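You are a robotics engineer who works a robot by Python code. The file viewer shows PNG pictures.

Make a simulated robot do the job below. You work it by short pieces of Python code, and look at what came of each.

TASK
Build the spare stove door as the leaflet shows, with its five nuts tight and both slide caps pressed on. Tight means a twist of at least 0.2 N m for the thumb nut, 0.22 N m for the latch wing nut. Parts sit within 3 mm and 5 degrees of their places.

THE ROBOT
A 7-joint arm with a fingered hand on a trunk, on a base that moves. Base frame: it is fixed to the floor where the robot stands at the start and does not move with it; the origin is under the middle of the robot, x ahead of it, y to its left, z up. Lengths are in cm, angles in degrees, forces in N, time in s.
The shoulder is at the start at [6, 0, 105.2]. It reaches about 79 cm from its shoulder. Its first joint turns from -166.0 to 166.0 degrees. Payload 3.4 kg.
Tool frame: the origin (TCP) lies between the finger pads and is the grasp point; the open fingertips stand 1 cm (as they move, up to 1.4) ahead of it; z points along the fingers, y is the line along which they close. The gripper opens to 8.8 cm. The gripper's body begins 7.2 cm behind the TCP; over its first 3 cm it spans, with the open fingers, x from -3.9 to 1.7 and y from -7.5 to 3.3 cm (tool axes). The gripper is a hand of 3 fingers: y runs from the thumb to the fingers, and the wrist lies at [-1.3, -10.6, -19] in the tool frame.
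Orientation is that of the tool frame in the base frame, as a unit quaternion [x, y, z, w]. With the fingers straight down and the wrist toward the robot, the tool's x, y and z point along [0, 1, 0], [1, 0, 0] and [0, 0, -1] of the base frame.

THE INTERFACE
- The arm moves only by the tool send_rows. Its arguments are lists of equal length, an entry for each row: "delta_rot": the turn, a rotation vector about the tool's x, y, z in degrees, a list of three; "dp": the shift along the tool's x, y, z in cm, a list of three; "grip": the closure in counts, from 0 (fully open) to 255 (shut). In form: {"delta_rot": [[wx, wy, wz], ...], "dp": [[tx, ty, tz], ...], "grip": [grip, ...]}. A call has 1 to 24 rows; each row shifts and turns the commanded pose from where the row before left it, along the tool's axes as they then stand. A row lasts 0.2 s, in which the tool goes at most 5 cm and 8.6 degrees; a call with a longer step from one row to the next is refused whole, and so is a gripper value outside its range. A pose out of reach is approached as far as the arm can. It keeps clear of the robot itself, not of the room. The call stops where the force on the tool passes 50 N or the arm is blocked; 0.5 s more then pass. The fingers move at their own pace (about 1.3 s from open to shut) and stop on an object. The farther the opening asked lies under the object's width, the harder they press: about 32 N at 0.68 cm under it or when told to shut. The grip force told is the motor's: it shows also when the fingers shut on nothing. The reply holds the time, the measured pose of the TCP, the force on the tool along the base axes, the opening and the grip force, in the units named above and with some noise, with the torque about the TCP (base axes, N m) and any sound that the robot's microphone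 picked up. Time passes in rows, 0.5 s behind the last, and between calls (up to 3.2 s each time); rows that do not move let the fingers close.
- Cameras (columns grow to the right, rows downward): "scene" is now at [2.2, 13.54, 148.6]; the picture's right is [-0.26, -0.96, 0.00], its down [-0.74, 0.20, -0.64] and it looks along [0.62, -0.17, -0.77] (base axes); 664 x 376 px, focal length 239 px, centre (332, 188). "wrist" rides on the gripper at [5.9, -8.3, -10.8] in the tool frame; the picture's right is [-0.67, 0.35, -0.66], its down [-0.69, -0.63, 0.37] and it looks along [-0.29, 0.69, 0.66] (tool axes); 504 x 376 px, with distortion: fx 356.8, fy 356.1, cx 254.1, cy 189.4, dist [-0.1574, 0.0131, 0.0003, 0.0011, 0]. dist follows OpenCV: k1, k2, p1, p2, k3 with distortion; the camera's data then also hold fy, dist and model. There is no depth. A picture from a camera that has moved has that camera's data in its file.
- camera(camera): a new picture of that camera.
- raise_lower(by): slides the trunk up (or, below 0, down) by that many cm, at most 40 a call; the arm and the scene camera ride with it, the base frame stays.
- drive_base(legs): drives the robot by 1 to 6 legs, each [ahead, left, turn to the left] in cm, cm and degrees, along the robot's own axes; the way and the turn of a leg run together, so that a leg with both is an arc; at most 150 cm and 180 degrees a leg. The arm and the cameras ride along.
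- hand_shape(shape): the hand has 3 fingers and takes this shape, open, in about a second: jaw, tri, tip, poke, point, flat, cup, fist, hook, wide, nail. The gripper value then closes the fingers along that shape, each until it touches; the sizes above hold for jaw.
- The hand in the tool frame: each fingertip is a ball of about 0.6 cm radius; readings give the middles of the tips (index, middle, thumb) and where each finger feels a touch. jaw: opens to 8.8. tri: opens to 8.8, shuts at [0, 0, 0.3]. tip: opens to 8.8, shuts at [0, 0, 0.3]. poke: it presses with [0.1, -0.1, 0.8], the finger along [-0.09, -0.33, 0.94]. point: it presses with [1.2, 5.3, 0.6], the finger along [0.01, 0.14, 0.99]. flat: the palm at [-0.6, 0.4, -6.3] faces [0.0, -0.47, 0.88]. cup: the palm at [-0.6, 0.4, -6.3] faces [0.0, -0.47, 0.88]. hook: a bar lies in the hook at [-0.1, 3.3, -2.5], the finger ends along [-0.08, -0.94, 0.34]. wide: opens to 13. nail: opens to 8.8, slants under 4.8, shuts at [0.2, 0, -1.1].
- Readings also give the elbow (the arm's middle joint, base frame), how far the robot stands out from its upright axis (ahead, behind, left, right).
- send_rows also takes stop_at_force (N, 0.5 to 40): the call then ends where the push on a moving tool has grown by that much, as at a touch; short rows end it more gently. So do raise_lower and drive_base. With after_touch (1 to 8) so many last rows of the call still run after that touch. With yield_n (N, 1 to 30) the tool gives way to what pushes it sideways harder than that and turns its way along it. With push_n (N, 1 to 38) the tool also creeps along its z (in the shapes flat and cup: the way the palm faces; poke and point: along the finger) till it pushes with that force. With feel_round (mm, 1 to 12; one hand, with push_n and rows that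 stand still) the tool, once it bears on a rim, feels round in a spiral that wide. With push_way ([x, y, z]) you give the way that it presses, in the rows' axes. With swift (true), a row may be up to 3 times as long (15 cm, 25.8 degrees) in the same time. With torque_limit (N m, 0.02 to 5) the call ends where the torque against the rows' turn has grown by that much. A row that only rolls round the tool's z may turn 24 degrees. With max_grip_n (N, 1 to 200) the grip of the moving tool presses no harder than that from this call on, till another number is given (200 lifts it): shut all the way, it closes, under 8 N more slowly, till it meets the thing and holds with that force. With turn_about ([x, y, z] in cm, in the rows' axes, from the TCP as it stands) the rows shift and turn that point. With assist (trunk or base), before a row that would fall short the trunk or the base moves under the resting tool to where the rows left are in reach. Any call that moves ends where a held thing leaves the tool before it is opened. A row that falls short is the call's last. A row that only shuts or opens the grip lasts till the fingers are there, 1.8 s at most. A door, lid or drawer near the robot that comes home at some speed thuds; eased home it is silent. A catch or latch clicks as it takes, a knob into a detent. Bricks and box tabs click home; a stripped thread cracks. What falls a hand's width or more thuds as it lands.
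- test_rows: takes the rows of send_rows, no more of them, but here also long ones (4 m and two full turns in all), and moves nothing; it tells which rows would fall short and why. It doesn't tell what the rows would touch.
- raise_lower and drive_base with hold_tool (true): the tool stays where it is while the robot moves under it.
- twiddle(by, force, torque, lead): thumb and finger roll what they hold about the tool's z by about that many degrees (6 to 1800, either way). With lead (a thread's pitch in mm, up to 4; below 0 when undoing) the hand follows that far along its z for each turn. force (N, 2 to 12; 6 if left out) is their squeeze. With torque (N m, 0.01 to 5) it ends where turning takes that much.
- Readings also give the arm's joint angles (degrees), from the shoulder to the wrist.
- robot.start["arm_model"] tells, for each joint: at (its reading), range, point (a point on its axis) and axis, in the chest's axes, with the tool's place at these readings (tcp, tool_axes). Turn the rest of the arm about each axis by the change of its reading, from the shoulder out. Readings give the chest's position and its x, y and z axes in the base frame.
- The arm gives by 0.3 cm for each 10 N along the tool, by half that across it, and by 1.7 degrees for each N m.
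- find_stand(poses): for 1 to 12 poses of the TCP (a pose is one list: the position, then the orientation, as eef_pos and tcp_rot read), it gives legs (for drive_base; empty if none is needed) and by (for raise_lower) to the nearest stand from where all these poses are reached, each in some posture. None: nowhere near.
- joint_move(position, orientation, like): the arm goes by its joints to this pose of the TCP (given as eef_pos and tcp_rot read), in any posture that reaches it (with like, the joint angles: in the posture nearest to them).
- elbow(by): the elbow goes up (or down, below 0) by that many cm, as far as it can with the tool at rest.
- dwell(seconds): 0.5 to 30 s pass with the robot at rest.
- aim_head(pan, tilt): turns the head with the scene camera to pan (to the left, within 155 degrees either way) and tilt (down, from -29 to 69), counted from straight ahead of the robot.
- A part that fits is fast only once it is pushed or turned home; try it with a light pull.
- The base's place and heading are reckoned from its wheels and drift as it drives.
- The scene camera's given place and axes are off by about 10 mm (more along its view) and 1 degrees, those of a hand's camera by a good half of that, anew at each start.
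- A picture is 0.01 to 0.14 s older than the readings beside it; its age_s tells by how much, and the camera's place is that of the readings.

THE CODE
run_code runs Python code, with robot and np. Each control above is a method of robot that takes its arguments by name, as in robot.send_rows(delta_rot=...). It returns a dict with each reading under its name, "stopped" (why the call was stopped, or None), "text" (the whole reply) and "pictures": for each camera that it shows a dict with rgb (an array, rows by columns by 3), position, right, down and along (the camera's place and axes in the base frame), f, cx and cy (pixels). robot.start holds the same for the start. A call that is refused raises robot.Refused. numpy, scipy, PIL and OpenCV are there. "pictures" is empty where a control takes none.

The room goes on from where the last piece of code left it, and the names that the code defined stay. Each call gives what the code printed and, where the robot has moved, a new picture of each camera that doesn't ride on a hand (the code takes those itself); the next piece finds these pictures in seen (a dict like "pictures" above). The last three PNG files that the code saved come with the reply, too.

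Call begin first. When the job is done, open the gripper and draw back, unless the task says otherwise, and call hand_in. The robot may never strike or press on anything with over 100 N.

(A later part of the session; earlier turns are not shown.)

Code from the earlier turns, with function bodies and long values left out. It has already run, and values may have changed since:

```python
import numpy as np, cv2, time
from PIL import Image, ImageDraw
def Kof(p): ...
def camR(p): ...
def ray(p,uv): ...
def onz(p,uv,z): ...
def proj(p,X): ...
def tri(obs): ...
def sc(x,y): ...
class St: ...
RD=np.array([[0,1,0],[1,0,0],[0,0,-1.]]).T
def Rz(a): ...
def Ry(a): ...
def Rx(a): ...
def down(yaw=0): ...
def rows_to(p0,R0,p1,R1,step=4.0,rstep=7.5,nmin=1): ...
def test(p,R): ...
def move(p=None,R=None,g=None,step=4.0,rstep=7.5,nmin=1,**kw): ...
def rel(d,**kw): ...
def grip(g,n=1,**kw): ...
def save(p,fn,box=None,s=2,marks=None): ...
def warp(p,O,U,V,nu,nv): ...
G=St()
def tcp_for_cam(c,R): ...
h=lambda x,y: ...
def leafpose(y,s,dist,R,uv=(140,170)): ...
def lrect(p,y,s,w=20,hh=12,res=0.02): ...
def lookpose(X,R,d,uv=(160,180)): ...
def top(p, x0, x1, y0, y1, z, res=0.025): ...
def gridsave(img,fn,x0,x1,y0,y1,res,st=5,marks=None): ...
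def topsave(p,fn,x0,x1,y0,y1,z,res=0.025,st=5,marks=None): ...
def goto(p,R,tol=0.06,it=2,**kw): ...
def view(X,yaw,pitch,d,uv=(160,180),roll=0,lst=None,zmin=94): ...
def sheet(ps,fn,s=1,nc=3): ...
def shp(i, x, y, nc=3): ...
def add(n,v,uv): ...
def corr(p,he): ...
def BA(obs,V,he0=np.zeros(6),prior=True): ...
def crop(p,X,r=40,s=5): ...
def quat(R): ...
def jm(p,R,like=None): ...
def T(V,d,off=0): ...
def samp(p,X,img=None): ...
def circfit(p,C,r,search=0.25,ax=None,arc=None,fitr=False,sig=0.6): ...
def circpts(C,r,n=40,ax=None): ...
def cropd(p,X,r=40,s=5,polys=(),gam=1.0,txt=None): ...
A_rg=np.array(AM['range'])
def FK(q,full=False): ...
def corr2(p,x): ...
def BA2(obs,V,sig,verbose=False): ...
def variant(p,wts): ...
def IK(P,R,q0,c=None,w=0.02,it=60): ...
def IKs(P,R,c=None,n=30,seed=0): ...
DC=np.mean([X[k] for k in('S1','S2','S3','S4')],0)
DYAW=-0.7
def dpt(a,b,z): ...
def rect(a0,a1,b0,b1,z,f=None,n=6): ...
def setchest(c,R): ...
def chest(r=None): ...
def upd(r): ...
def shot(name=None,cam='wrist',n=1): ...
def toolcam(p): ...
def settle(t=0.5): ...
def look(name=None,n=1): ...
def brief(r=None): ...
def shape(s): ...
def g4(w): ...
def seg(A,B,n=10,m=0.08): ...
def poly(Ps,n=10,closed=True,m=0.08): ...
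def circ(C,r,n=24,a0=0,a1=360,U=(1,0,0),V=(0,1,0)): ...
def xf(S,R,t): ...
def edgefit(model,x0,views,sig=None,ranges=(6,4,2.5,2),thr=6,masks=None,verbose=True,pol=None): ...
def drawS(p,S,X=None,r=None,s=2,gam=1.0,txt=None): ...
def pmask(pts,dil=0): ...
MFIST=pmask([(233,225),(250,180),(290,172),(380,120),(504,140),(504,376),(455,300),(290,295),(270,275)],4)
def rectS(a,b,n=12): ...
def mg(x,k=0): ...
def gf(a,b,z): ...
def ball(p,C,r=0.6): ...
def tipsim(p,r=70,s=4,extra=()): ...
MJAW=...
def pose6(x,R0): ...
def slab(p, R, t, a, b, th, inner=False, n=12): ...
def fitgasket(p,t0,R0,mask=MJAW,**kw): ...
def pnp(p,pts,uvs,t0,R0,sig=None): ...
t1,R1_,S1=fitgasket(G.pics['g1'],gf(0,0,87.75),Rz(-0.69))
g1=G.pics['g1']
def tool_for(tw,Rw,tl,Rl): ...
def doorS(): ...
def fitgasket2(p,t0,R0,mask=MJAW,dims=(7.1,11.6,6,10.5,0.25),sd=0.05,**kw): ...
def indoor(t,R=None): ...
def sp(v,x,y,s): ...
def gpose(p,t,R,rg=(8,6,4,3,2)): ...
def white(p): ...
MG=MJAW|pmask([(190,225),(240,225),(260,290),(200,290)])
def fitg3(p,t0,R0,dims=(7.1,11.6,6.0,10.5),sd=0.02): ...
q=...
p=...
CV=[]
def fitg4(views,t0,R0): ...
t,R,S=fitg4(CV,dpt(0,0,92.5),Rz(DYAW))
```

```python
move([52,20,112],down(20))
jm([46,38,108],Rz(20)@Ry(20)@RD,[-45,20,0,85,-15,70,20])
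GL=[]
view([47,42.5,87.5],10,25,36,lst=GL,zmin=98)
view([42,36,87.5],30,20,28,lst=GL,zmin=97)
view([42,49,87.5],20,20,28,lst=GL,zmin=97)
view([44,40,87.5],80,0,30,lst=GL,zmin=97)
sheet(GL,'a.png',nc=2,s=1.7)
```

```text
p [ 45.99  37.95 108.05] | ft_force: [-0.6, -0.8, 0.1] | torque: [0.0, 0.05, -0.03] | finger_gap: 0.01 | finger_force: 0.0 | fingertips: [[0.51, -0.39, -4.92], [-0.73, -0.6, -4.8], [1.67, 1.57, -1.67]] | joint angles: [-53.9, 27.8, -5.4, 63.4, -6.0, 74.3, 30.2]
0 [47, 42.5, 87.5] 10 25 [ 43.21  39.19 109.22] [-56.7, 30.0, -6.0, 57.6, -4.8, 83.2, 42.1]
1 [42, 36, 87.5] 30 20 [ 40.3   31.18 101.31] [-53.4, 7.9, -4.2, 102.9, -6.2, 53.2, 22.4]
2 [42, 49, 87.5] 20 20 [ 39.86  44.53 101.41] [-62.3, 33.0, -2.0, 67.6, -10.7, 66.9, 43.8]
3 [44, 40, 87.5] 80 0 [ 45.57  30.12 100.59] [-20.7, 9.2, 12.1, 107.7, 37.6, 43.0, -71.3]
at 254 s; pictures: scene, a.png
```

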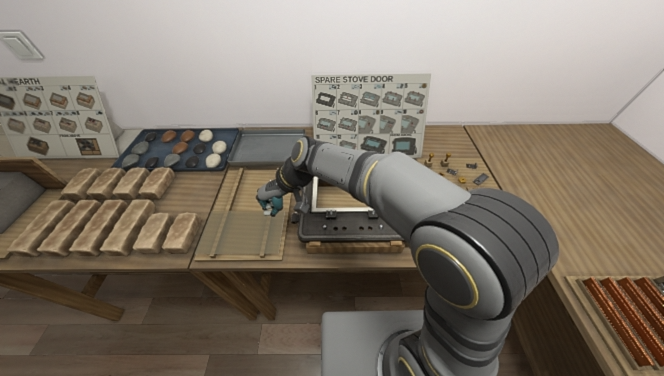

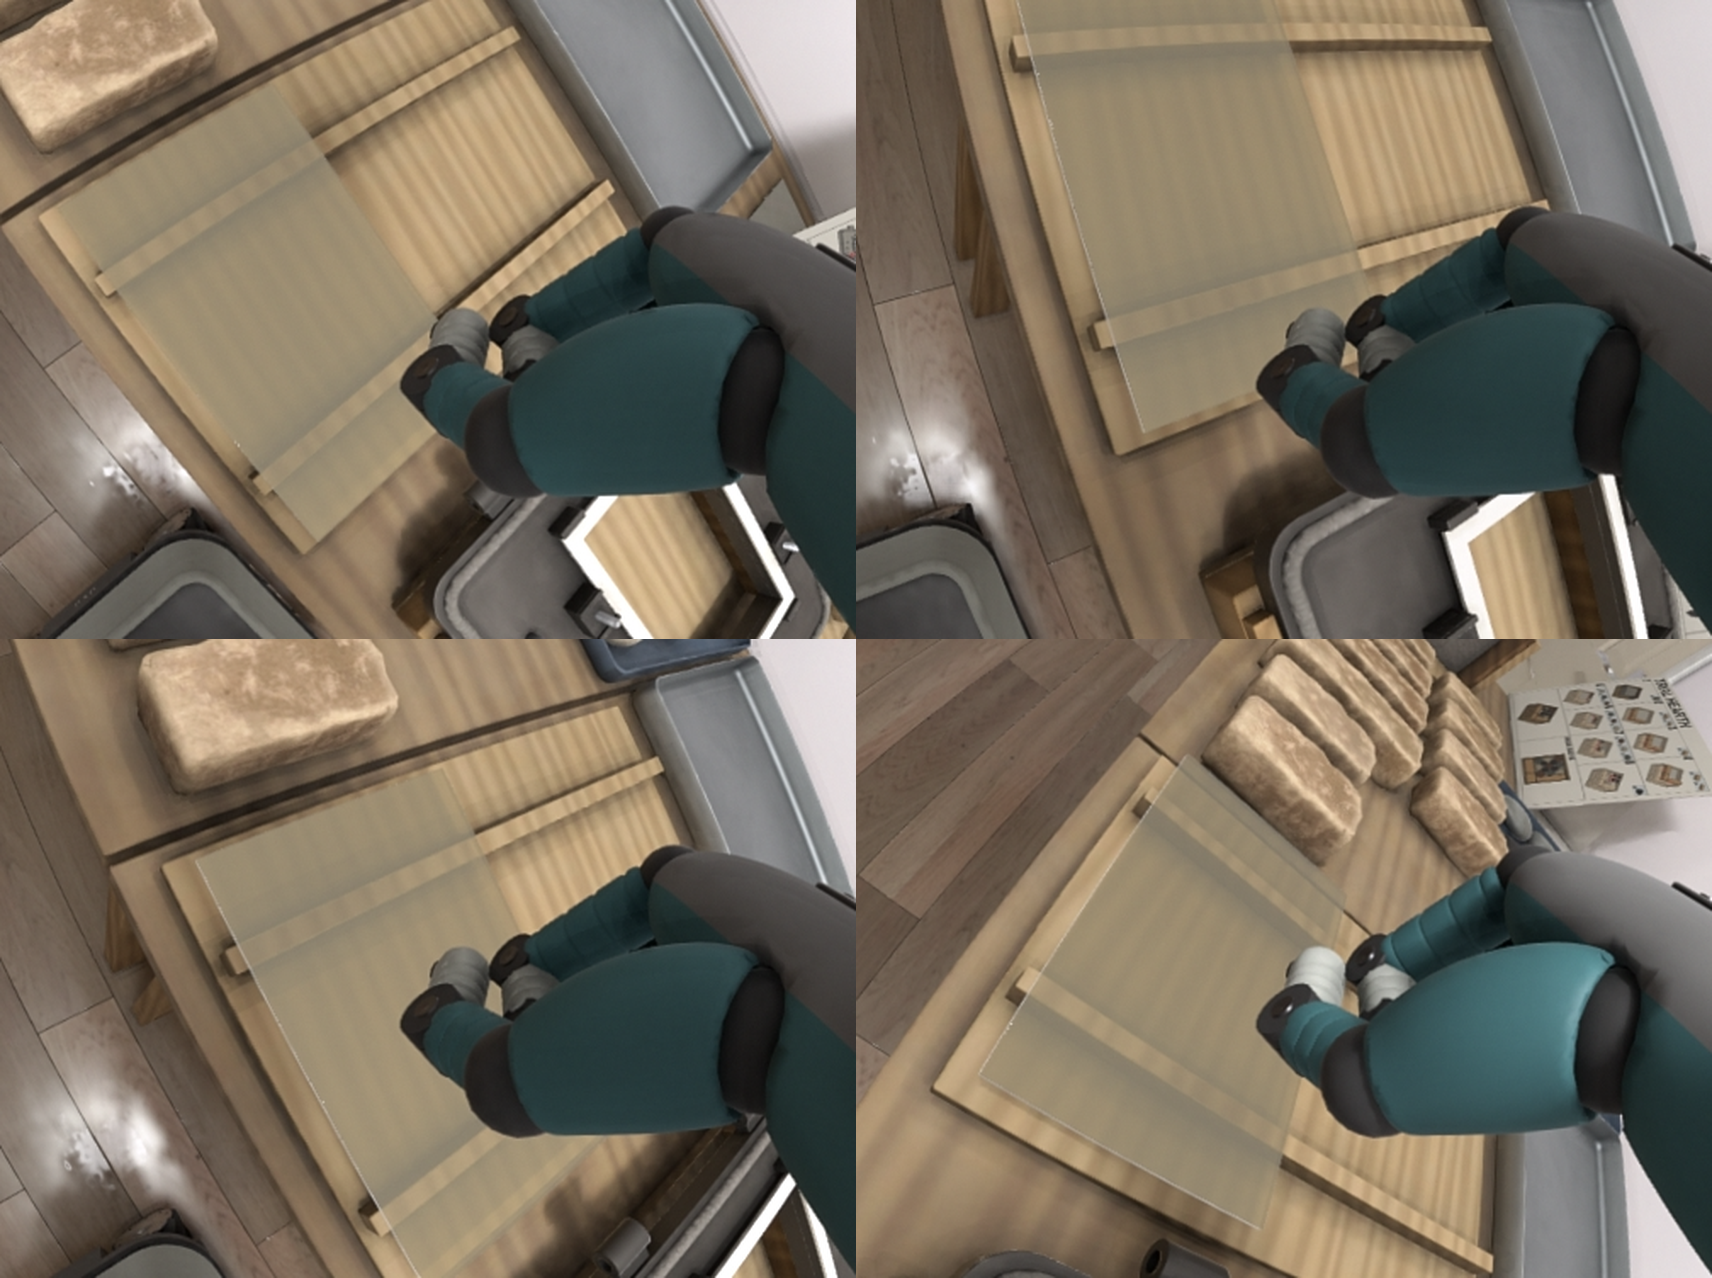

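```python
def sh(i,x,y,s,nc): return ((x-(i%nc)*int(504*s)+0.5)/s-0.5,(y-(i//nc)*int(376*s)+0.5)/s-0.5)
def T(V,d,s,nc):
    X,e=tri([(V[i],sh(i,*a,s,nc)) for i,a in d.items()]); return X,e
for n,d in dict(glNR={0:(312,541),1:(1143,431),3:(980,1075)},glNL={0:(52,207),2:(196,860),3:(1185,755)},glFL={0:(272,82),2:(441,767),3:(1343,912)},
   bNR={0:(303,553),1:(1117,455),3:(932,1088)},bNL={0:(39,213),2:(162,866),3:(1178,755)},tNL={0:(0,226),2:(110,868),3:(1141,739)},
   rail1={0:(262,494),1:(1100,348),2:(381,1236),3:(1016,983)},rail2={0:(107,296),1:(1018,57),2:(237,976),3:(1144,800)}).items():
    print(n,T(GL,d,1.7,2))
print(onz(GL[3],sh(3,1259,1229,1.7,2),88.0))
for i,a in [(1,(1130,635)),(1,(945,0)),(2,(303,1275)),(3,(858,1048))]: print(onz(GL[i],sh(i,*a,1.7,2),85.5))
def ml(x,k=0): return xf(rectS(x[4],x[5],30),Rz(x[3]),x[:3])
xl=edgefit(ml,[47.9,42.7,88.0,-0.7,7.1,11.6],GL,masks=[MFIST]*4,thr=5,ranges=(5,4,3,2))
def lf(a,b,z): return Rz(xl[3])@np.array([a,b,0])+[xl[0],xl[1],z]
sheet([cropd(GL[v],lf(a,b,xl[2]),35,7,[rect(-xl[4],xl[4],-xl[5],xl[5],xl[2],lf)]) for v,a,b in [(1,-7,-11),(3,-7,-11),(3,7,-11),(2,-7,11),(1,-7,-7),(3,7,-7)]],'b.png')
```

```text
glNR (array([40.53, 31.24, 87.46]), [2.1, 1.2, 1.8])
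glNL (array([40.77, 54.58, 87.61]), [2.3, 2.3, 0.5])
glFL (array([56.21, 54.7 , 86.24]), [3.0, 1.7, 1.4])
bNR (array([39.52, 30.4 , 85.62]), [0.4, 0.7, 0.5])
bNL (array([40.03, 55.07, 86.71]), [1.1, 5.5, 4.5])
tNL (array([37.91, 56.24, 84.95]), [1.1, 1.5, 1.9])
rail1 (array([39.99, 35.34, 87.5 ]), [1.3, 1.0, 1.0, 0.1])
rail2 (array([40.24, 49.19, 87.36]), [0.6, 0.4, 1.0, 0.6])
[54.61 30.86 88.  ]
[37.17 22.19 85.5 ]
[37.88 53.91 85.5 ]
[36.27 35.16 85.5 ]
[36.3  30.29 85.5 ]
fit [47.93, 42.87, 87.65, -0.69, 7.28, 11.85] n 331 med 0.23 inl 286
at 254 s; pictures: b.png
```

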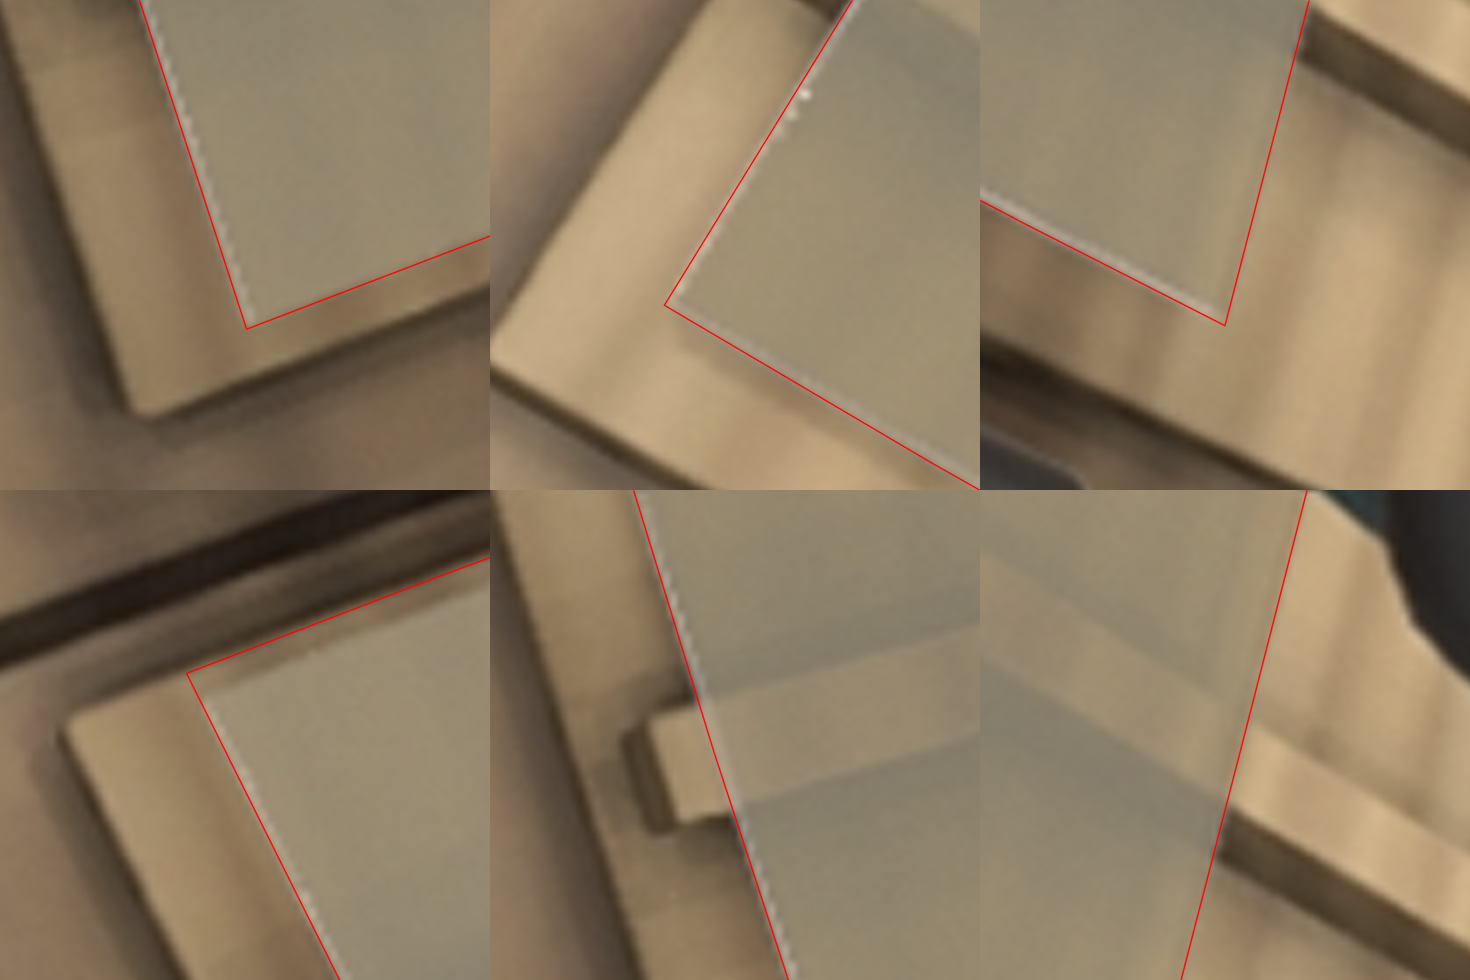

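```python
def RG(th,yaw=-0.7):
    c,s=np.cos(np.radians(th)),np.sin(np.radians(th))
    return Rz(yaw)@np.array([[0,-1,0],[-s,0,-c],[c,0,-s]],float).T
way=[([33,42.7,87.8],0),([36.4,42.7,87.8],0),([38,42.7,100],0),([45,26,104],5),([52.5,10.1,102],8),([53,10.1,98],10),([52.5,10.1,95],30),([52,10.1,93.6],45),([48,10.1,94],55)]
for base in [(0,0),(-8,0),(-8,-8),(0,-8),(-10,45),(-15,30)]:
    c=(G.c[0]+[base[0],base[1],0],G.c[1])
    sols=IKs(way[0][0],RG(0),c,n=16)
    seen_=[]
    for mg,q,el in sols:
        if any(np.abs(q-s).max()<50 for s in seen_): continue
        seen_.append(q); qq=q.copy(); out=[]
        for (P,th) in way:
            qq,e_,el=IK(P,RG(th),qq,c); out.append((np.minimum(qq-A_rg[:,0],A_rg[:,1]-qq).min(),e_,el[2],qq))
        print(base,q.round(0),'->',out[-2][3].round(0),'margin',[int(o[0]) for o in out],'err',round(max(o[1] for o in out),2),'elz',int(min(o[2] for o in out)))
```

```text
(0, 0) [-91.  48.  -1.  92. -63.  62. -46.] -> [ -46.   10.  -28.  118.    3.   46. -163.] margin [52, 55, 49, 21, 6, 6, 17, 9, 8] err 0.0 elz 119
(0, 0) [-87.  48.   4.  92. 114. -64. 135.] -> [-19.   9.   1. 117. 161. -46.  23.] margin [37, 39, 46, 21, 6, 6, 3, 3, 3] err 7.82 elz 119
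(0, 0) [ 51. -66. 125.  92.  -6.  44. -79.] -> [  39.   19.   64.  118.  -27.   49. -139.] margin [17, 17, 29, 21, 6, 6, 17, 28, 27] err 0.0 elz 113
(0, 0) [ 62. -56. 143.  92. 148. -48. 118.] -> [ 51.  42.  86. 118. 126. -63.  60.] margin [4, 4, 8, 12, 6, 6, 17, 28, 29] err 0.0 elz 117
(-8, 0) [-77.  50.   3.  89. 108. -58. 130.] -> [  6.  26.  27.  98. 161. -52.  28.] margin [41, 44, 49, 31, 22, 23, 3, 3, 3] err 0.81 elz 119
(-8, 0) [-83.  50.  -5.  89. -66.  55. -52.] -> [ -18.   24.   -2.   98.   -2.   51. -163.] margin [57, 60, 56, 31, 22, 23, 18, 9, 7] err 0.0 elz 119
(-8, 0) [ 62. -67. 126.  89.  -8.  37. -83.] -> [ 137.  -27.  144.   98.   16.   52. -169.] margin [17, 16, 25, 31, 22, 23, 3, 3, 3] err 3.69 elz 113
(-8, 0) [ 72. -57. 142.  89. 146. -41. 113.] -> [143. -21. 144.  98. 161. -57.  13.] margin [4, 5, 6, 18, 22, 15, 3, 3, 3] err 20.78 elz 116
(-8, -8) [-82.  66.  -2.  58. -60.  64. -66.] -> [ -20.   30.    8.   89.   -9.   55. -148.] margin [51, 50, 46, 49, 32, 32, 35, 23, 21] err 0.0 elz 111
(-8, -8) [-73.  67.  15.  58. 106. -70. 117.] -> [ -8.  31.  23.  89. 161. -56.  38.] margin [44, 47, 41, 46, 32, 32, 13, 3, 3] err 0.38 elz 111
(-8, -8) [ 74. -79. 125.  58.   0.  53. -89.] -> [ 127.  -34.  144.   89.   20.   56. -167.] margin [5, 4, 17, 33, 32, 23, 6, 3, 3] err 0.01 elz 107
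(0, -8) [-90.  64.  -0.  61. -58.  70. -60.] -> [ -37.   16.   -7.  109.   -3.   48. -147.] margin [45, 47, 41, 39, 16, 16, 27, 25, 22] err 0.0 elz 113
(0, -8) [-82.  65.  15.  61. 109. -76. 122.] -> [-10.  17.  23. 109. 161. -49.  42.] margin [39, 42, 36, 39, 16, 16, 8, 3, 3] err 2.46 elz 113
(0, -8) [ 63. -78. 125.  61.   1.  58. -84.] -> [ 104.  -23.  128.  109.   19.   50. -163.] margin [6, 5, 19, 39, 16, 16, 22, 8, 8] err 0.0 elz 108
at 254 s; pictures: none, as the robot has not moved
```

```python
shape('jaw')
Rh=Rz(-0.7)@Ry(14)@RD
fo=np.array([-0.2,3.3,0.3])
def lf(a,b,z): return Rz(-0.7)@np.array([a,b,0])+[47.9,42.7,z]
P0=lf(7.2+0.6+0.7,0,87.85)-Rh@fo
print(P0,test(P0+[0,0,6],Rh)[:200])
move([50,38,100],Rh,g=100)
goto(P0+[0,0,4],Rh); brief()
r=move(P0,Rh,step=0.5,stop_at_force=3); brief()
p=look('s0'); Image.fromarray(drawS(p,xf(rectS(7.15,11.6,30),Rz(-0.7),lf(0,0,88.0)))).save('a.png')
```

```text
[53.27 42.83 88.94] every row is in reach
fingertips at the last pose, as now bent (base frame): [[57.9, 43.2, 93.5], [57.9, 41.8, 93.4], [48.3, 42.8, 96.0]]
p [53.23 42.9  93.  ] | ft_force: [-0.6, 0.5, 0.2] | torque: [0.0, 0.04, 0.01] | finger_gap: 5.32 | finger_force: 0.0 | fingertips: [[0.48, 3.3, 0.24], [-0.91, 3.25, 0.29], [0.04, -3.38, 0.23]] | joint angles: [-55.9, 53.3, -10.5, 51.0, -10.5, 62.2, 55.0] | joints allow a turn about the tool's z of: [20.0, -90.0]
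p [53.16 42.76 88.87] | ft_force: [-0.3, 0.6, -0.2] | torque: [0.01, 0.01, -0.01] | finger_gap: 5.32 | finger_force: 0.2 | fingertips: [[0.48, 3.3, 0.24], [-0.91, 3.25, 0.29], [0.04, -3.38, 0.23]] | joint angles: [-56.5, 54.8, -10.9, 56.3, -11.0, 55.1, 57.3] | joints allow a turn about the tool's z of: [20.0, -100.0]
at 264 s; pictures: scene, a.png
```

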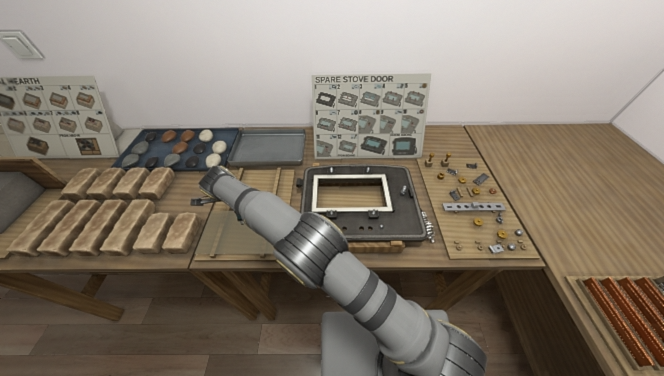

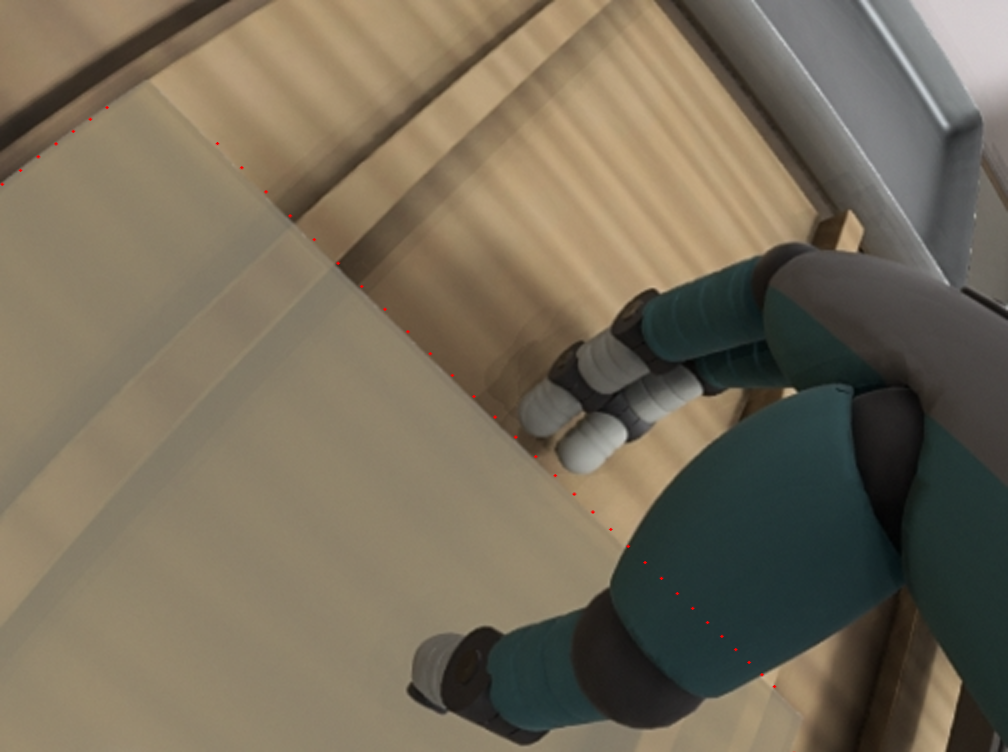

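```python
u=Rz(-0.7)@np.array([1.,0,0])
r=move(P0-u*3.2,Rh,step=0.3,stop_at_force=6); brief()
p=look('s1'); a=drawS(p,xf(rectS(7.15,11.6,30),Rz(-0.7),lf(-2.5,0,87.9)),s=1.6)
if not r['stopped']:
    r=move(P0-u*6.0,Rh,step=0.3,stop_at_force=6); brief()
p=look('s2'); b=drawS(p,xf(rectS(7.15,11.6,30),Rz(-0.7),lf(-5.3,0,87.9)),s=1.6)
sheet([a,b],'a.png',nc=2)
```

```text
p [50.4  42.87 89.02] | ft_force: [1.6, -1.1, 0.4] | torque: [0.01, -0.03, -0.04] | finger_gap: 5.32 | finger_force: 0.1 | fingertips: [[0.48, 3.3, 0.24], [-0.91, 3.25, 0.29], [0.04, -3.38, 0.23]] | touch: [[0.52, 2.78, 0.5], [-0.83, 2.83, 0.44], -] | joint angles: [-60.2, 50.1, -11.7, 64.5, -12.1, 52.7, 60.7] | joints allow a turn about the tool's z of: [30.0, -110.0]
p [47.2  42.91 89.09] | ft_force: [2.5, 0.9, -0.5] | torque: [0.0, -0.05, 0.02] | finger_gap: 5.26 | finger_force: 0.0 | fingertips: [[0.48, 3.3, 0.24], [-0.99, 3.29, 0.35], [0.04, -3.38, 0.23]] | touch: [[0.47, 2.87, 0.47], [-0.95, 2.85, 0.53], -] | joint angles: [-64.1, 46.1, -12.3, 71.3, -13.2, 51.6, 64.3] | joints allow a turn about the tool's z of: [40.0, -120.0]
at 270 s; pictures: scene, a.png
```

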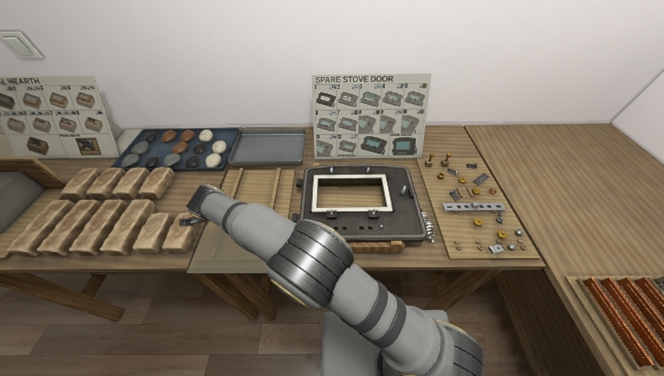

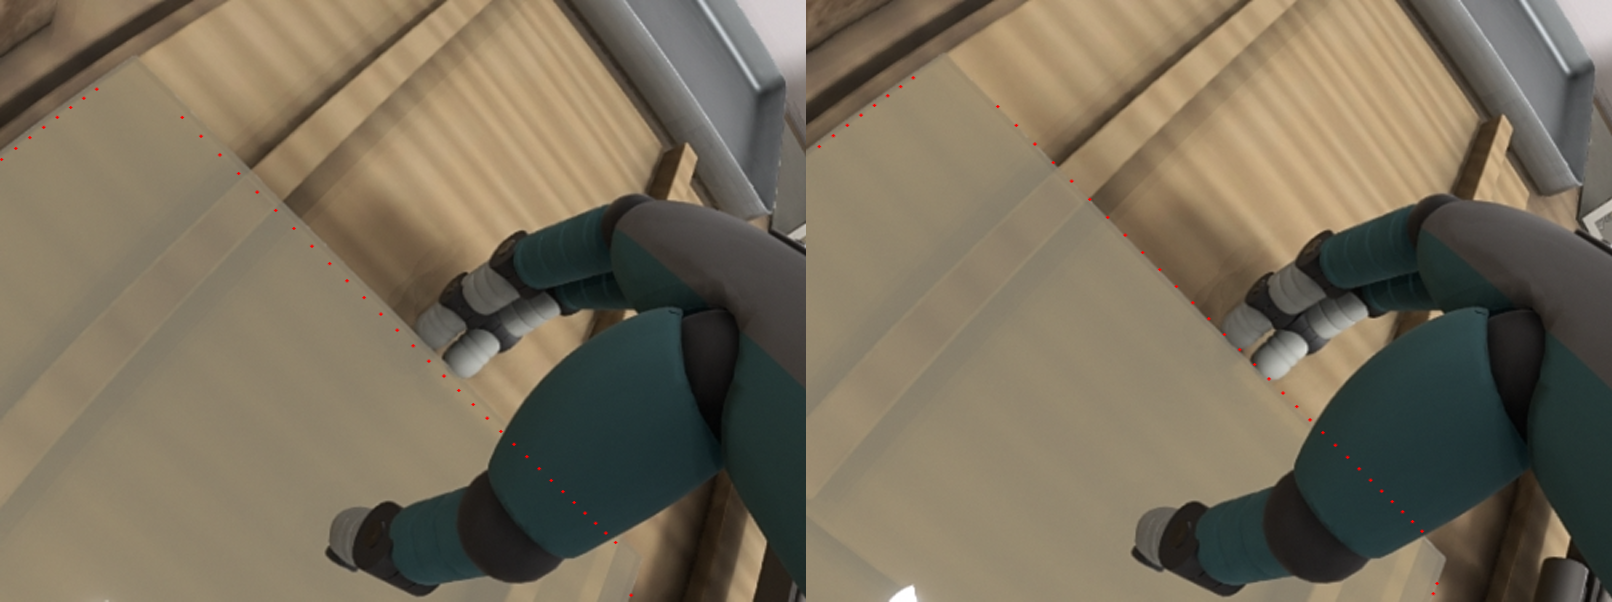

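```python
rel([0.7,0,0],step=0.4); rel([0,0,4],step=1); rel([2,-12,16],step=3)
shape('fist')
r=upd(robot.drive_base(legs=[[-8,-8,0]])); print(r['robot x, y, heading'],r['stopped']); brief()
for i in range(3): settle()
print(G.c)
DM=dict(S=[(a,b,94.67,0.21) for a in(-8.4,8.4) for b in(-6,6)],H=[(-12.4,b,91.39,0.71) for b in(4.8,2.4,-2.4,-4.8)],P=[(-12.4,b,92.73,0.28) for b in(7.8,-7.8)])
def doorloc(views,keys=('S','H','P'),masks=None,ranges=(10,8,6,4,3,2),extra=None,apply=True,sig=(1,1,.3,.3,.3,1)):
    global DC,DYAW
    S=np.concatenate([circ(c[:3],c[3],16 if c[3]>0.5 else 8) for k in keys for c in DM[k]]+([extra] if extra is not None else []))
    m=lambda x,k:xf(S-[0,0,92,0,0,0],pose6(x,Rz(DYAW)),DC+x[:3]+[0,0,92])
    x=edgefit(m,np.zeros(6),views,masks=masks or [MFIST]*len(views),thr=15,ranges=ranges,sig=sig)
    So=m(x,0)
    if apply: DC=DC+x[:3]; DYAW+=x[5]
    print('door',DC,DYAW); return So
CV=[]
view([51,14,92],10,20,27,lst=CV,zmin=100)
view([51,7,92],-25,20,27,lst=CV,zmin=100)
view([52,10,92],55,0,30,lst=CV,zmin=100)
DC0=DC.copy()
S=doorloc(CV,keys=('H','P'),apply=False)
sheet([drawS(p,S) for p in CV],'a.png',nc=2,s=0.85)
```

```text
(chest moved) [-7.72 -7.85  0.02]
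[0.16, -8.18, -0.1] None
p [ 41.99  23.35 108.97] | ft_force: [0.3, 0.3, 0.9] | torque: [-0.01, 0.02, -0.02] | finger_gap: 0.0 | finger_force: 0.1 | fingertips: [[0.53, -0.47, -4.84], [-0.81, -0.57, -4.87], [1.69, 1.56, -1.64]] | joint angles: [-54.9, 19.0, -13.6, 75.5, -12.0, 69.7, 45.8]
(array([ -0.04,  -7.84, 105.26]), array([[ 1., -0., -0.],
       [ 0.,  1.,  0.],
       [ 0., -0.,  1.]]))
0 [51, 14, 92] 10 20 [ 48.2    9.89 104.68] [-34.3, 17.7, -15.2, 84.5, 1.6, 61.6, 10.1]
1 [51, 7, 92] -25 20 [ 46.27   5.23 105.  ] [-39.0, 10.6, -21.5, 93.4, -8.6, 64.3, 46.4]
2 [52, 10, 92] 55 0 [ 49.34   0.58 105.05] [-14.9, 10.0, -18.5, 98.5, 41.5, 57.5, -76.0]
fit [0.14, 0.02, -0.01, -0.17, 0.01, -0.03] n 231 med 0.27 inl 224
door [58.2  10.12  0.  ] -0.7
at 287 s; pictures: scene, a.png
```

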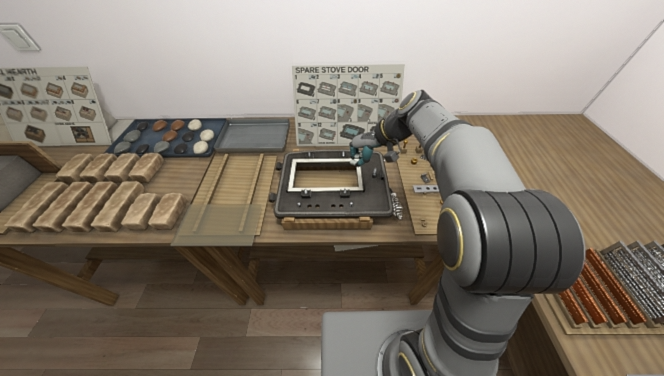

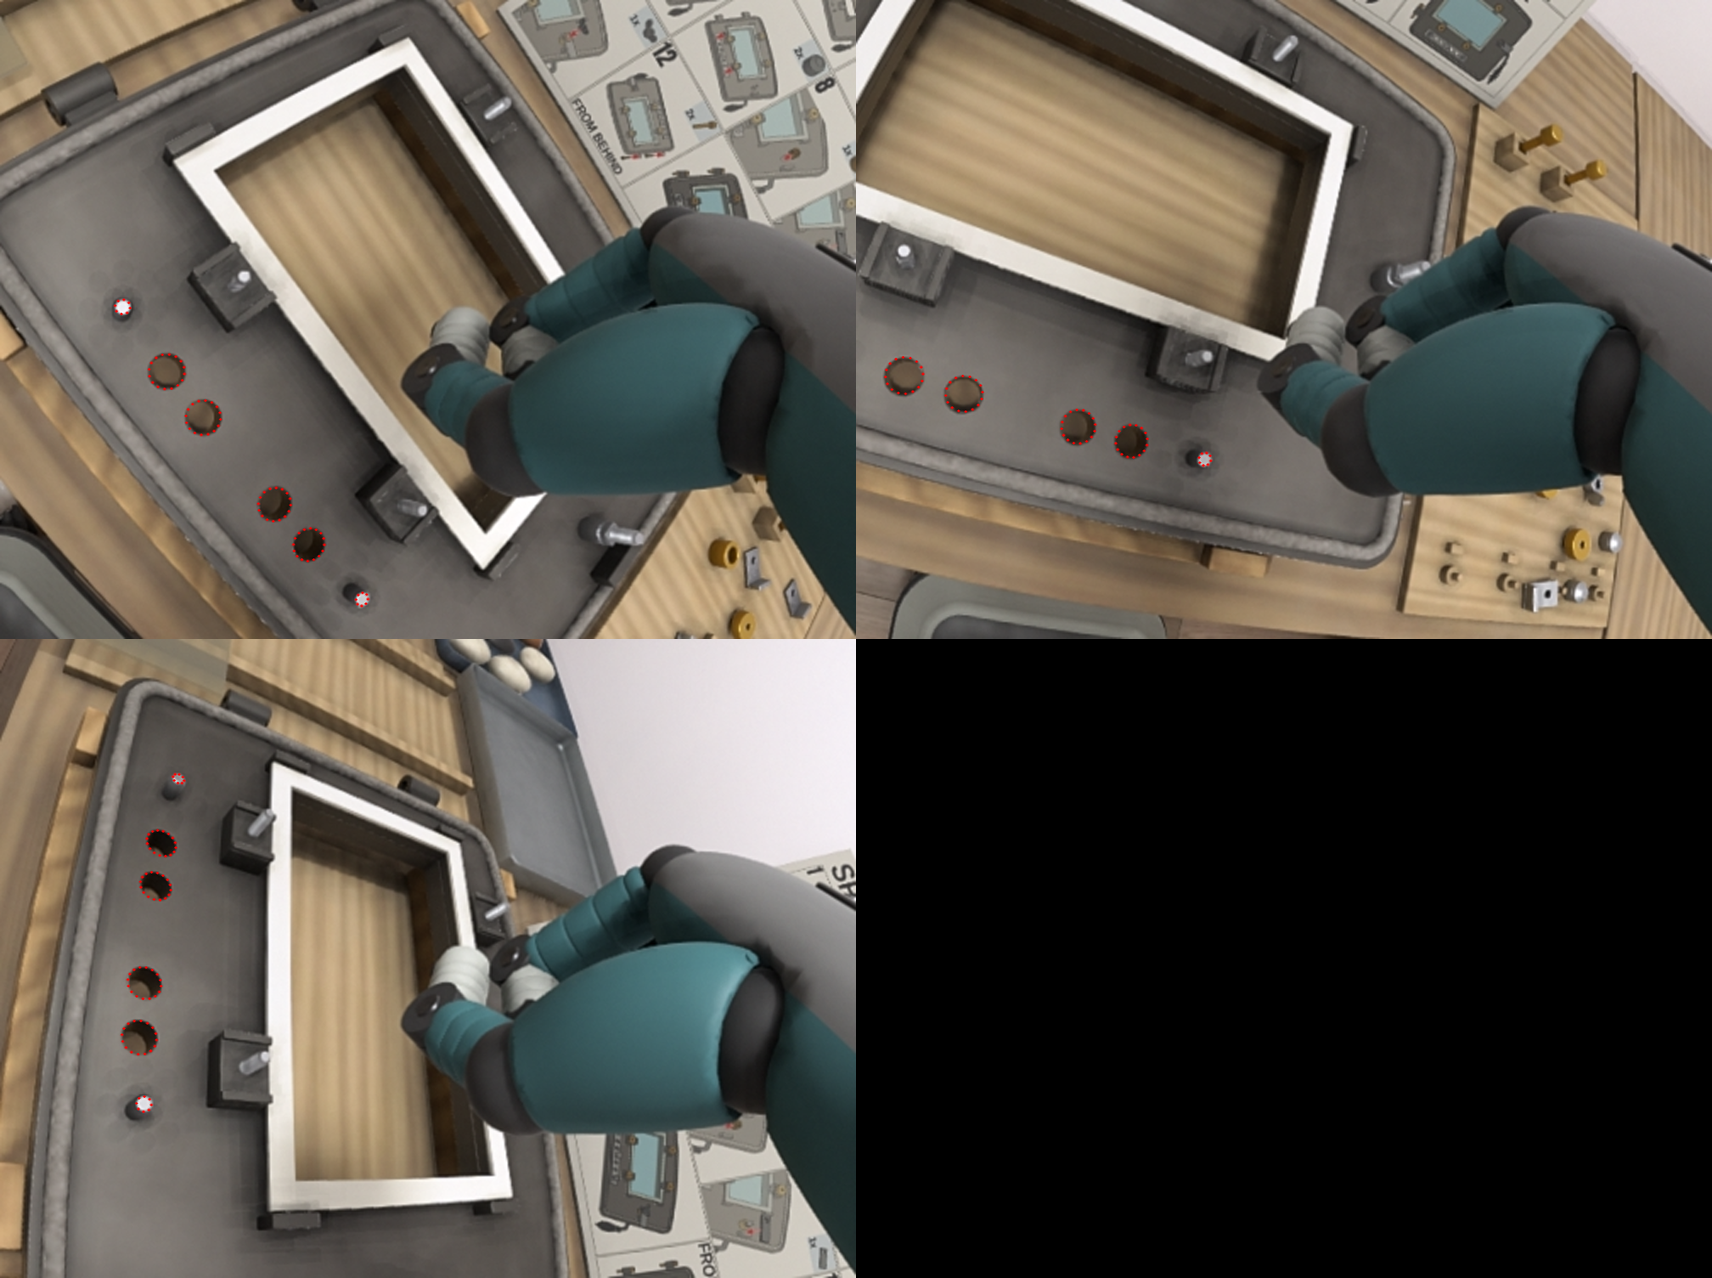

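```python
S=doorloc(CV,keys=('H','P'))
move([32,28,112],down(20)); brief()
shape('jaw')
q,e_,el=IK([28,40,106],RG(10),[-82,50,-2,70,-60,64,-66]); print(q,e_,el)
jm([28,40,106],RG(10),q)
move([29,42.9,95],RG(5),g=150); brief()
p=look('p0',n=2); Image.fromarray(drawS(p,xf(rectS(7.15,11.6,30),Rz(-0.7),lf(-5.2,0,87.9)),s=2.5)).save('a.png')
```

```text
fit [0.14, 0.02, -0.01, -0.17, 0.01, -0.03] n 231 med 0.27 inl 224
door [58.34 10.13 -0.01] -0.7258834174570118
p [ 31.91  28.   112.16] | ft_force: [-0.7, -1.2, 0.2] | torque: [0.01, -0.02, 0.01] | finger_gap: 0.0 | finger_force: 0.1 | fingertips: [[0.53, -0.47, -4.84], [-0.81, -0.57, -4.87], [1.69, 1.56, -1.64]] | joint angles: [-34.8, 1.1, 27.6, 95.4, -29.1, 58.2, 52.3] | joints allow a turn about the tool's z of: [70.0, -140.0]
[-80.61  37.71   5.48  66.15 -47.65  77.69 -82.94] 1.8889898589096948e-12 [  8.75  10.59 123.78]
p [ 28.17  39.89 106.07] | ft_force: [0.1, -0.1, 0.3] | torque: [0.0, 0.01, 0.0] | finger_gap: 8.72 | finger_force: 0.0 | fingertips: [[0.45, 4.85, 0.21], [-0.9, 5.04, 0.33], [0.05, -4.96, 0.05]] | joint angles: [-80.0, 37.5, 6.0, 66.4, -48.0, 77.8, -83.1]
p [28.84 43.1  95.1 ] | ft_force: [0.5, 1.5, 0.6] | torque: [0.02, 0.02, -0.03] | finger_gap: 3.82 | finger_force: 0.0 | fingertips: [[0.53, 2.38, 0.36], [-0.92, 2.44, 0.28], [0.03, -2.59, 0.32]] | joint angles: [-83.0, 54.1, 2.8, 61.7, -54.4, 70.5, -72.1] | joints allow a turn about the tool's z of: [200.0, -20.0]
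at 296 s; pictures: scene, a.png
```

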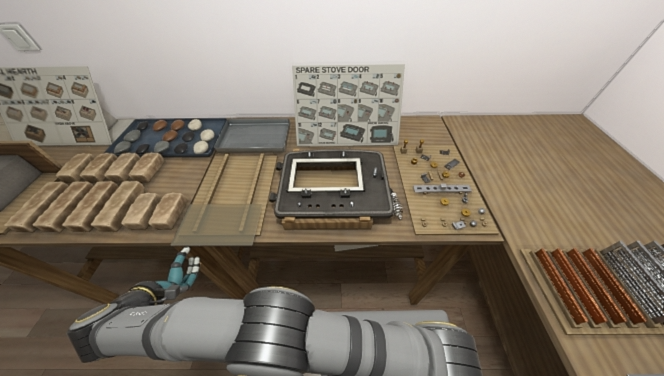

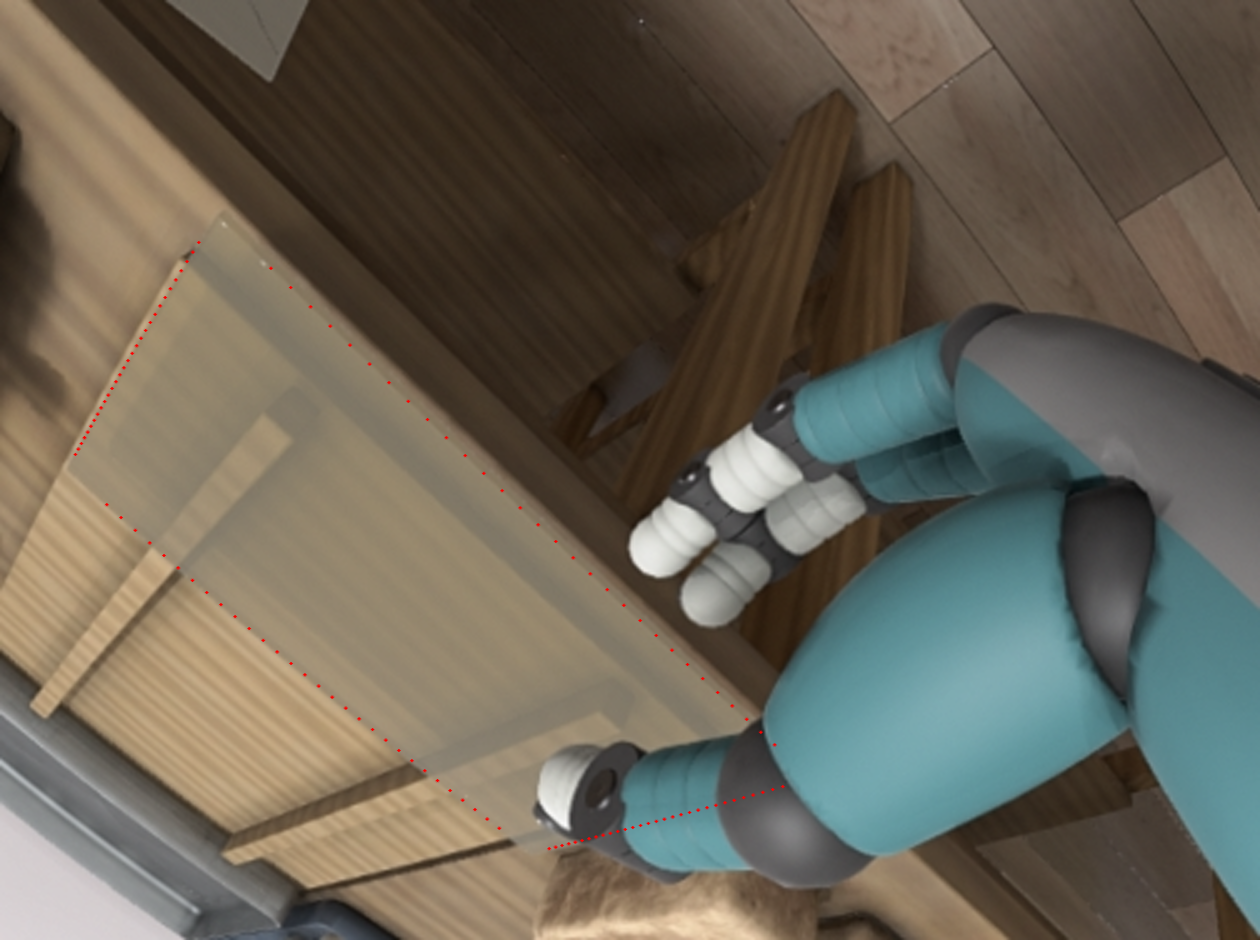

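```python
goto([30,42.9,87.8],RG(3),g=185,step=1.5); brief()
p1=look('p1',n=2); p0=G.pics['p0']
MJ2=pmask([(205,300),(245,200),(300,150),(380,120),(504,140),(504,376),(455,300),(345,360),(260,360),(205,335)],4)
def ml(x,k): return slab([p0,p1][k],Rz(x[3]),x[:3],x[4],x[5],0.4,n=30)
xl=edgefit(ml,[42.7,42.75,87.8,-0.7,7.15,11.6],[p0,p1],masks=[MJ2]*2,thr=4,ranges=(4,3,2),sig=[1,1,.2,2,.1,.1])
def mt(x,k): return seg([x[0]-0.2,22,x[1]],[x[0]+0.15,50,x[1]],40)
xt=edgefit(mt,[37.4,85.4],[p0,p1],masks=[MJ2]*2,thr=8,ranges=(10,6,4,3,2))
sheet([drawS(p,np.r_[ml(xl,k),mt(xt,k)]) for k,p in enumerate([p0,p1])],'a.png',nc=2,s=0.85)
```

```text
p [29.96 42.97 87.81] | ft_force: [0.7, 0.0, 0.6] | torque: [0.01, 0.02, 0.0] | finger_gap: 2.55 | finger_force: 0.1 | fingertips: [[0.49, 1.78, 0.31], [-0.9, 1.76, 0.27], [-0.05, -1.86, 0.14]] | joint angles: [-83.5, 63.0, 0.4, 61.0, -57.6, 64.9, -65.2] | joints allow a turn about the tool's z of: [180.0, -20.0]
fit [42.2, 42.69, 88.05, -0.84, 7.17, 11.6] n 112 med 0.23 inl 92
fit [37.97, 84.72] n 62 med 0.17 inl 62
at 299 s; pictures: scene, a.png
```

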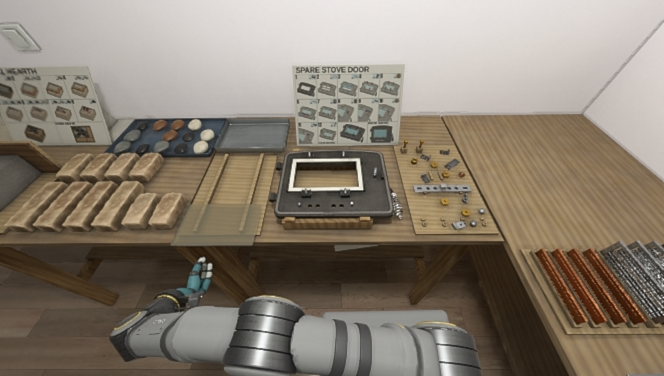

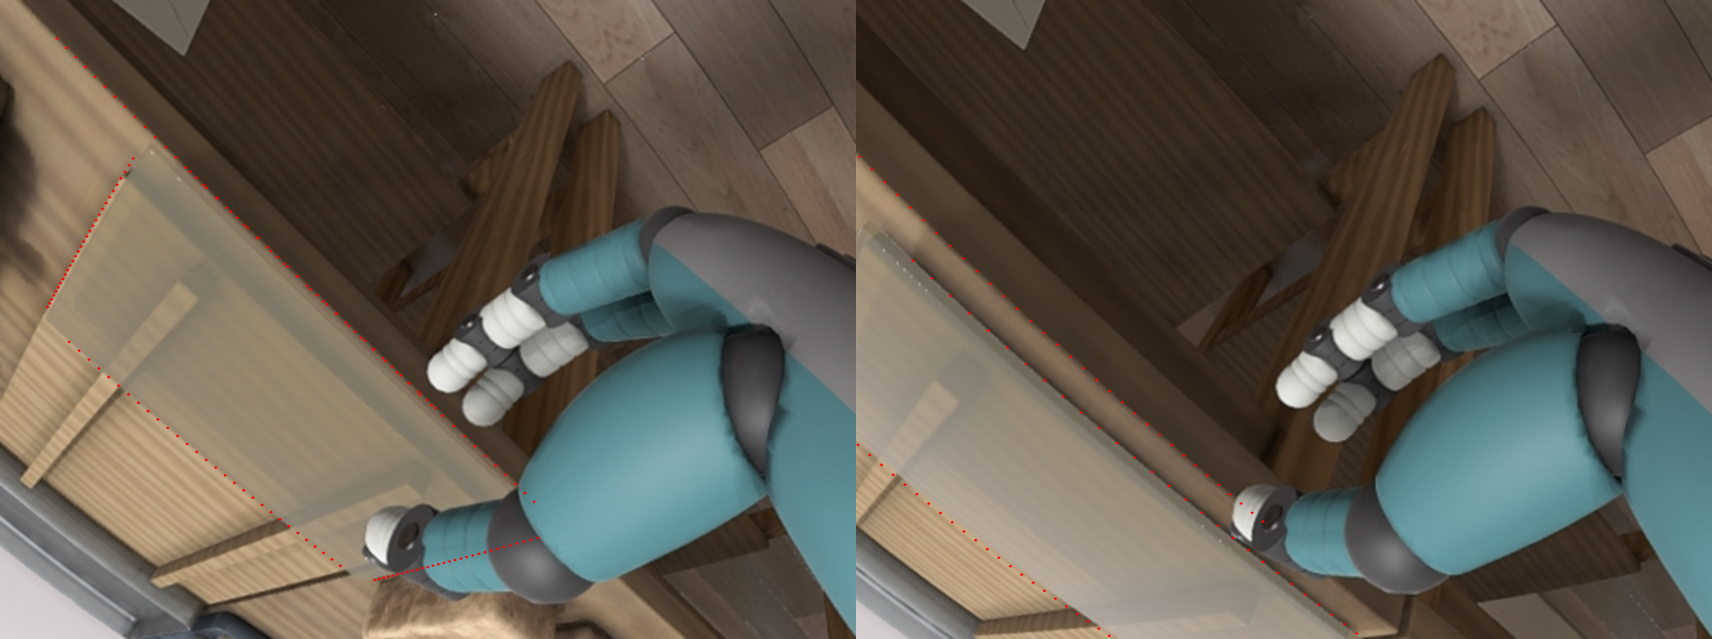

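```python
goto([33.5,42.75,87.8],RG(3),g=207,step=1.0); brief()
r=move([36.9,42.72,87.8],RG(3),step=0.4,stop_at_force=2.5); brief()
p=look('p2'); a=tipsim(p,r=100,s=3)
if not r['stopped']:
    r=grip(255,max_grip_n=25); brief()
    p=look('p3'); brief(); b=tipsim(p,r=100,s=3)
    sheet([a,b],'a.png',nc=2)
```

```text
p [33.57 42.65 87.64] | ft_force: [-0.1, -0.2, -0.8] | torque: [0.02, 0.02, 0.0] | finger_gap: 1.76 | finger_force: 0.1 | fingertips: [[0.45, 1.34, 0.27], [-0.87, 1.5, 0.28], [-0.07, -1.56, 0.22]] | joint angles: [-80.0, 64.3, -0.3, 59.0, -57.9, 62.7, -67.9] | joints allow a turn about the tool's z of: [40.0, -20.0]
p [36.96 42.78 87.9 ] | ft_force: [-0.7, 0.2, 0.0] | torque: [0.0, 0.01, 0.01] | finger_gap: 1.76 | finger_force: 0.1 | fingertips: [[0.45, 1.34, 0.27], [-0.87, 1.5, 0.28], [-0.07, -1.56, 0.22]] | joint angles: [-76.8, 66.7, -0.8, 54.3, -57.9, 61.6, -71.6] | joints allow a turn about the tool's z of: [40.0, -10.0]
p [36.86 42.83 87.86] | ft_force: [1.1, -0.1, -0.5] | mean force: [0.74, -0.28, 0.0] | torque: [0.0, 0.0, 0.02] | finger_gap: 0.1 | finger_force: 24.7 | fingertips: [[0.35, 0.61, 0.38], [-0.98, 0.73, 0.28], [0.03, -0.45, 0.18]] | touch: [[0.42, 0.38, 0.37], [-1.03, 0.35, 0.33], [0.03, -0.14, 0.18]] | joint angles: [-76.8, 66.8, -0.7, 54.1, -57.8, 61.8, -71.8] | joints allow a turn about the tool's z of: [40.0, -10.0]
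p [36.86 42.83 87.86] | ft_force: [1.0, -0.5, -0.4] | mean force: [1.26, -0.54, -0.15] | torque: [-0.01, 0.04, -0.05] | finger_gap: 0.1 | finger_force: 24.8 | fingertips: [[0.35, 0.61, 0.38], [-0.98, 0.73, 0.28], [0.03, -0.45, 0.18]] | touch: [[0.4, 0.36, 0.3], [-1.01, 0.32, 0.28], [-0.04, -0.07, 0.24]] | joint angles: [-76.8, 66.8, -0.7, 54.1, -57.8, 61.8, -71.8]
at 308 s; pictures: scene, a.png
```

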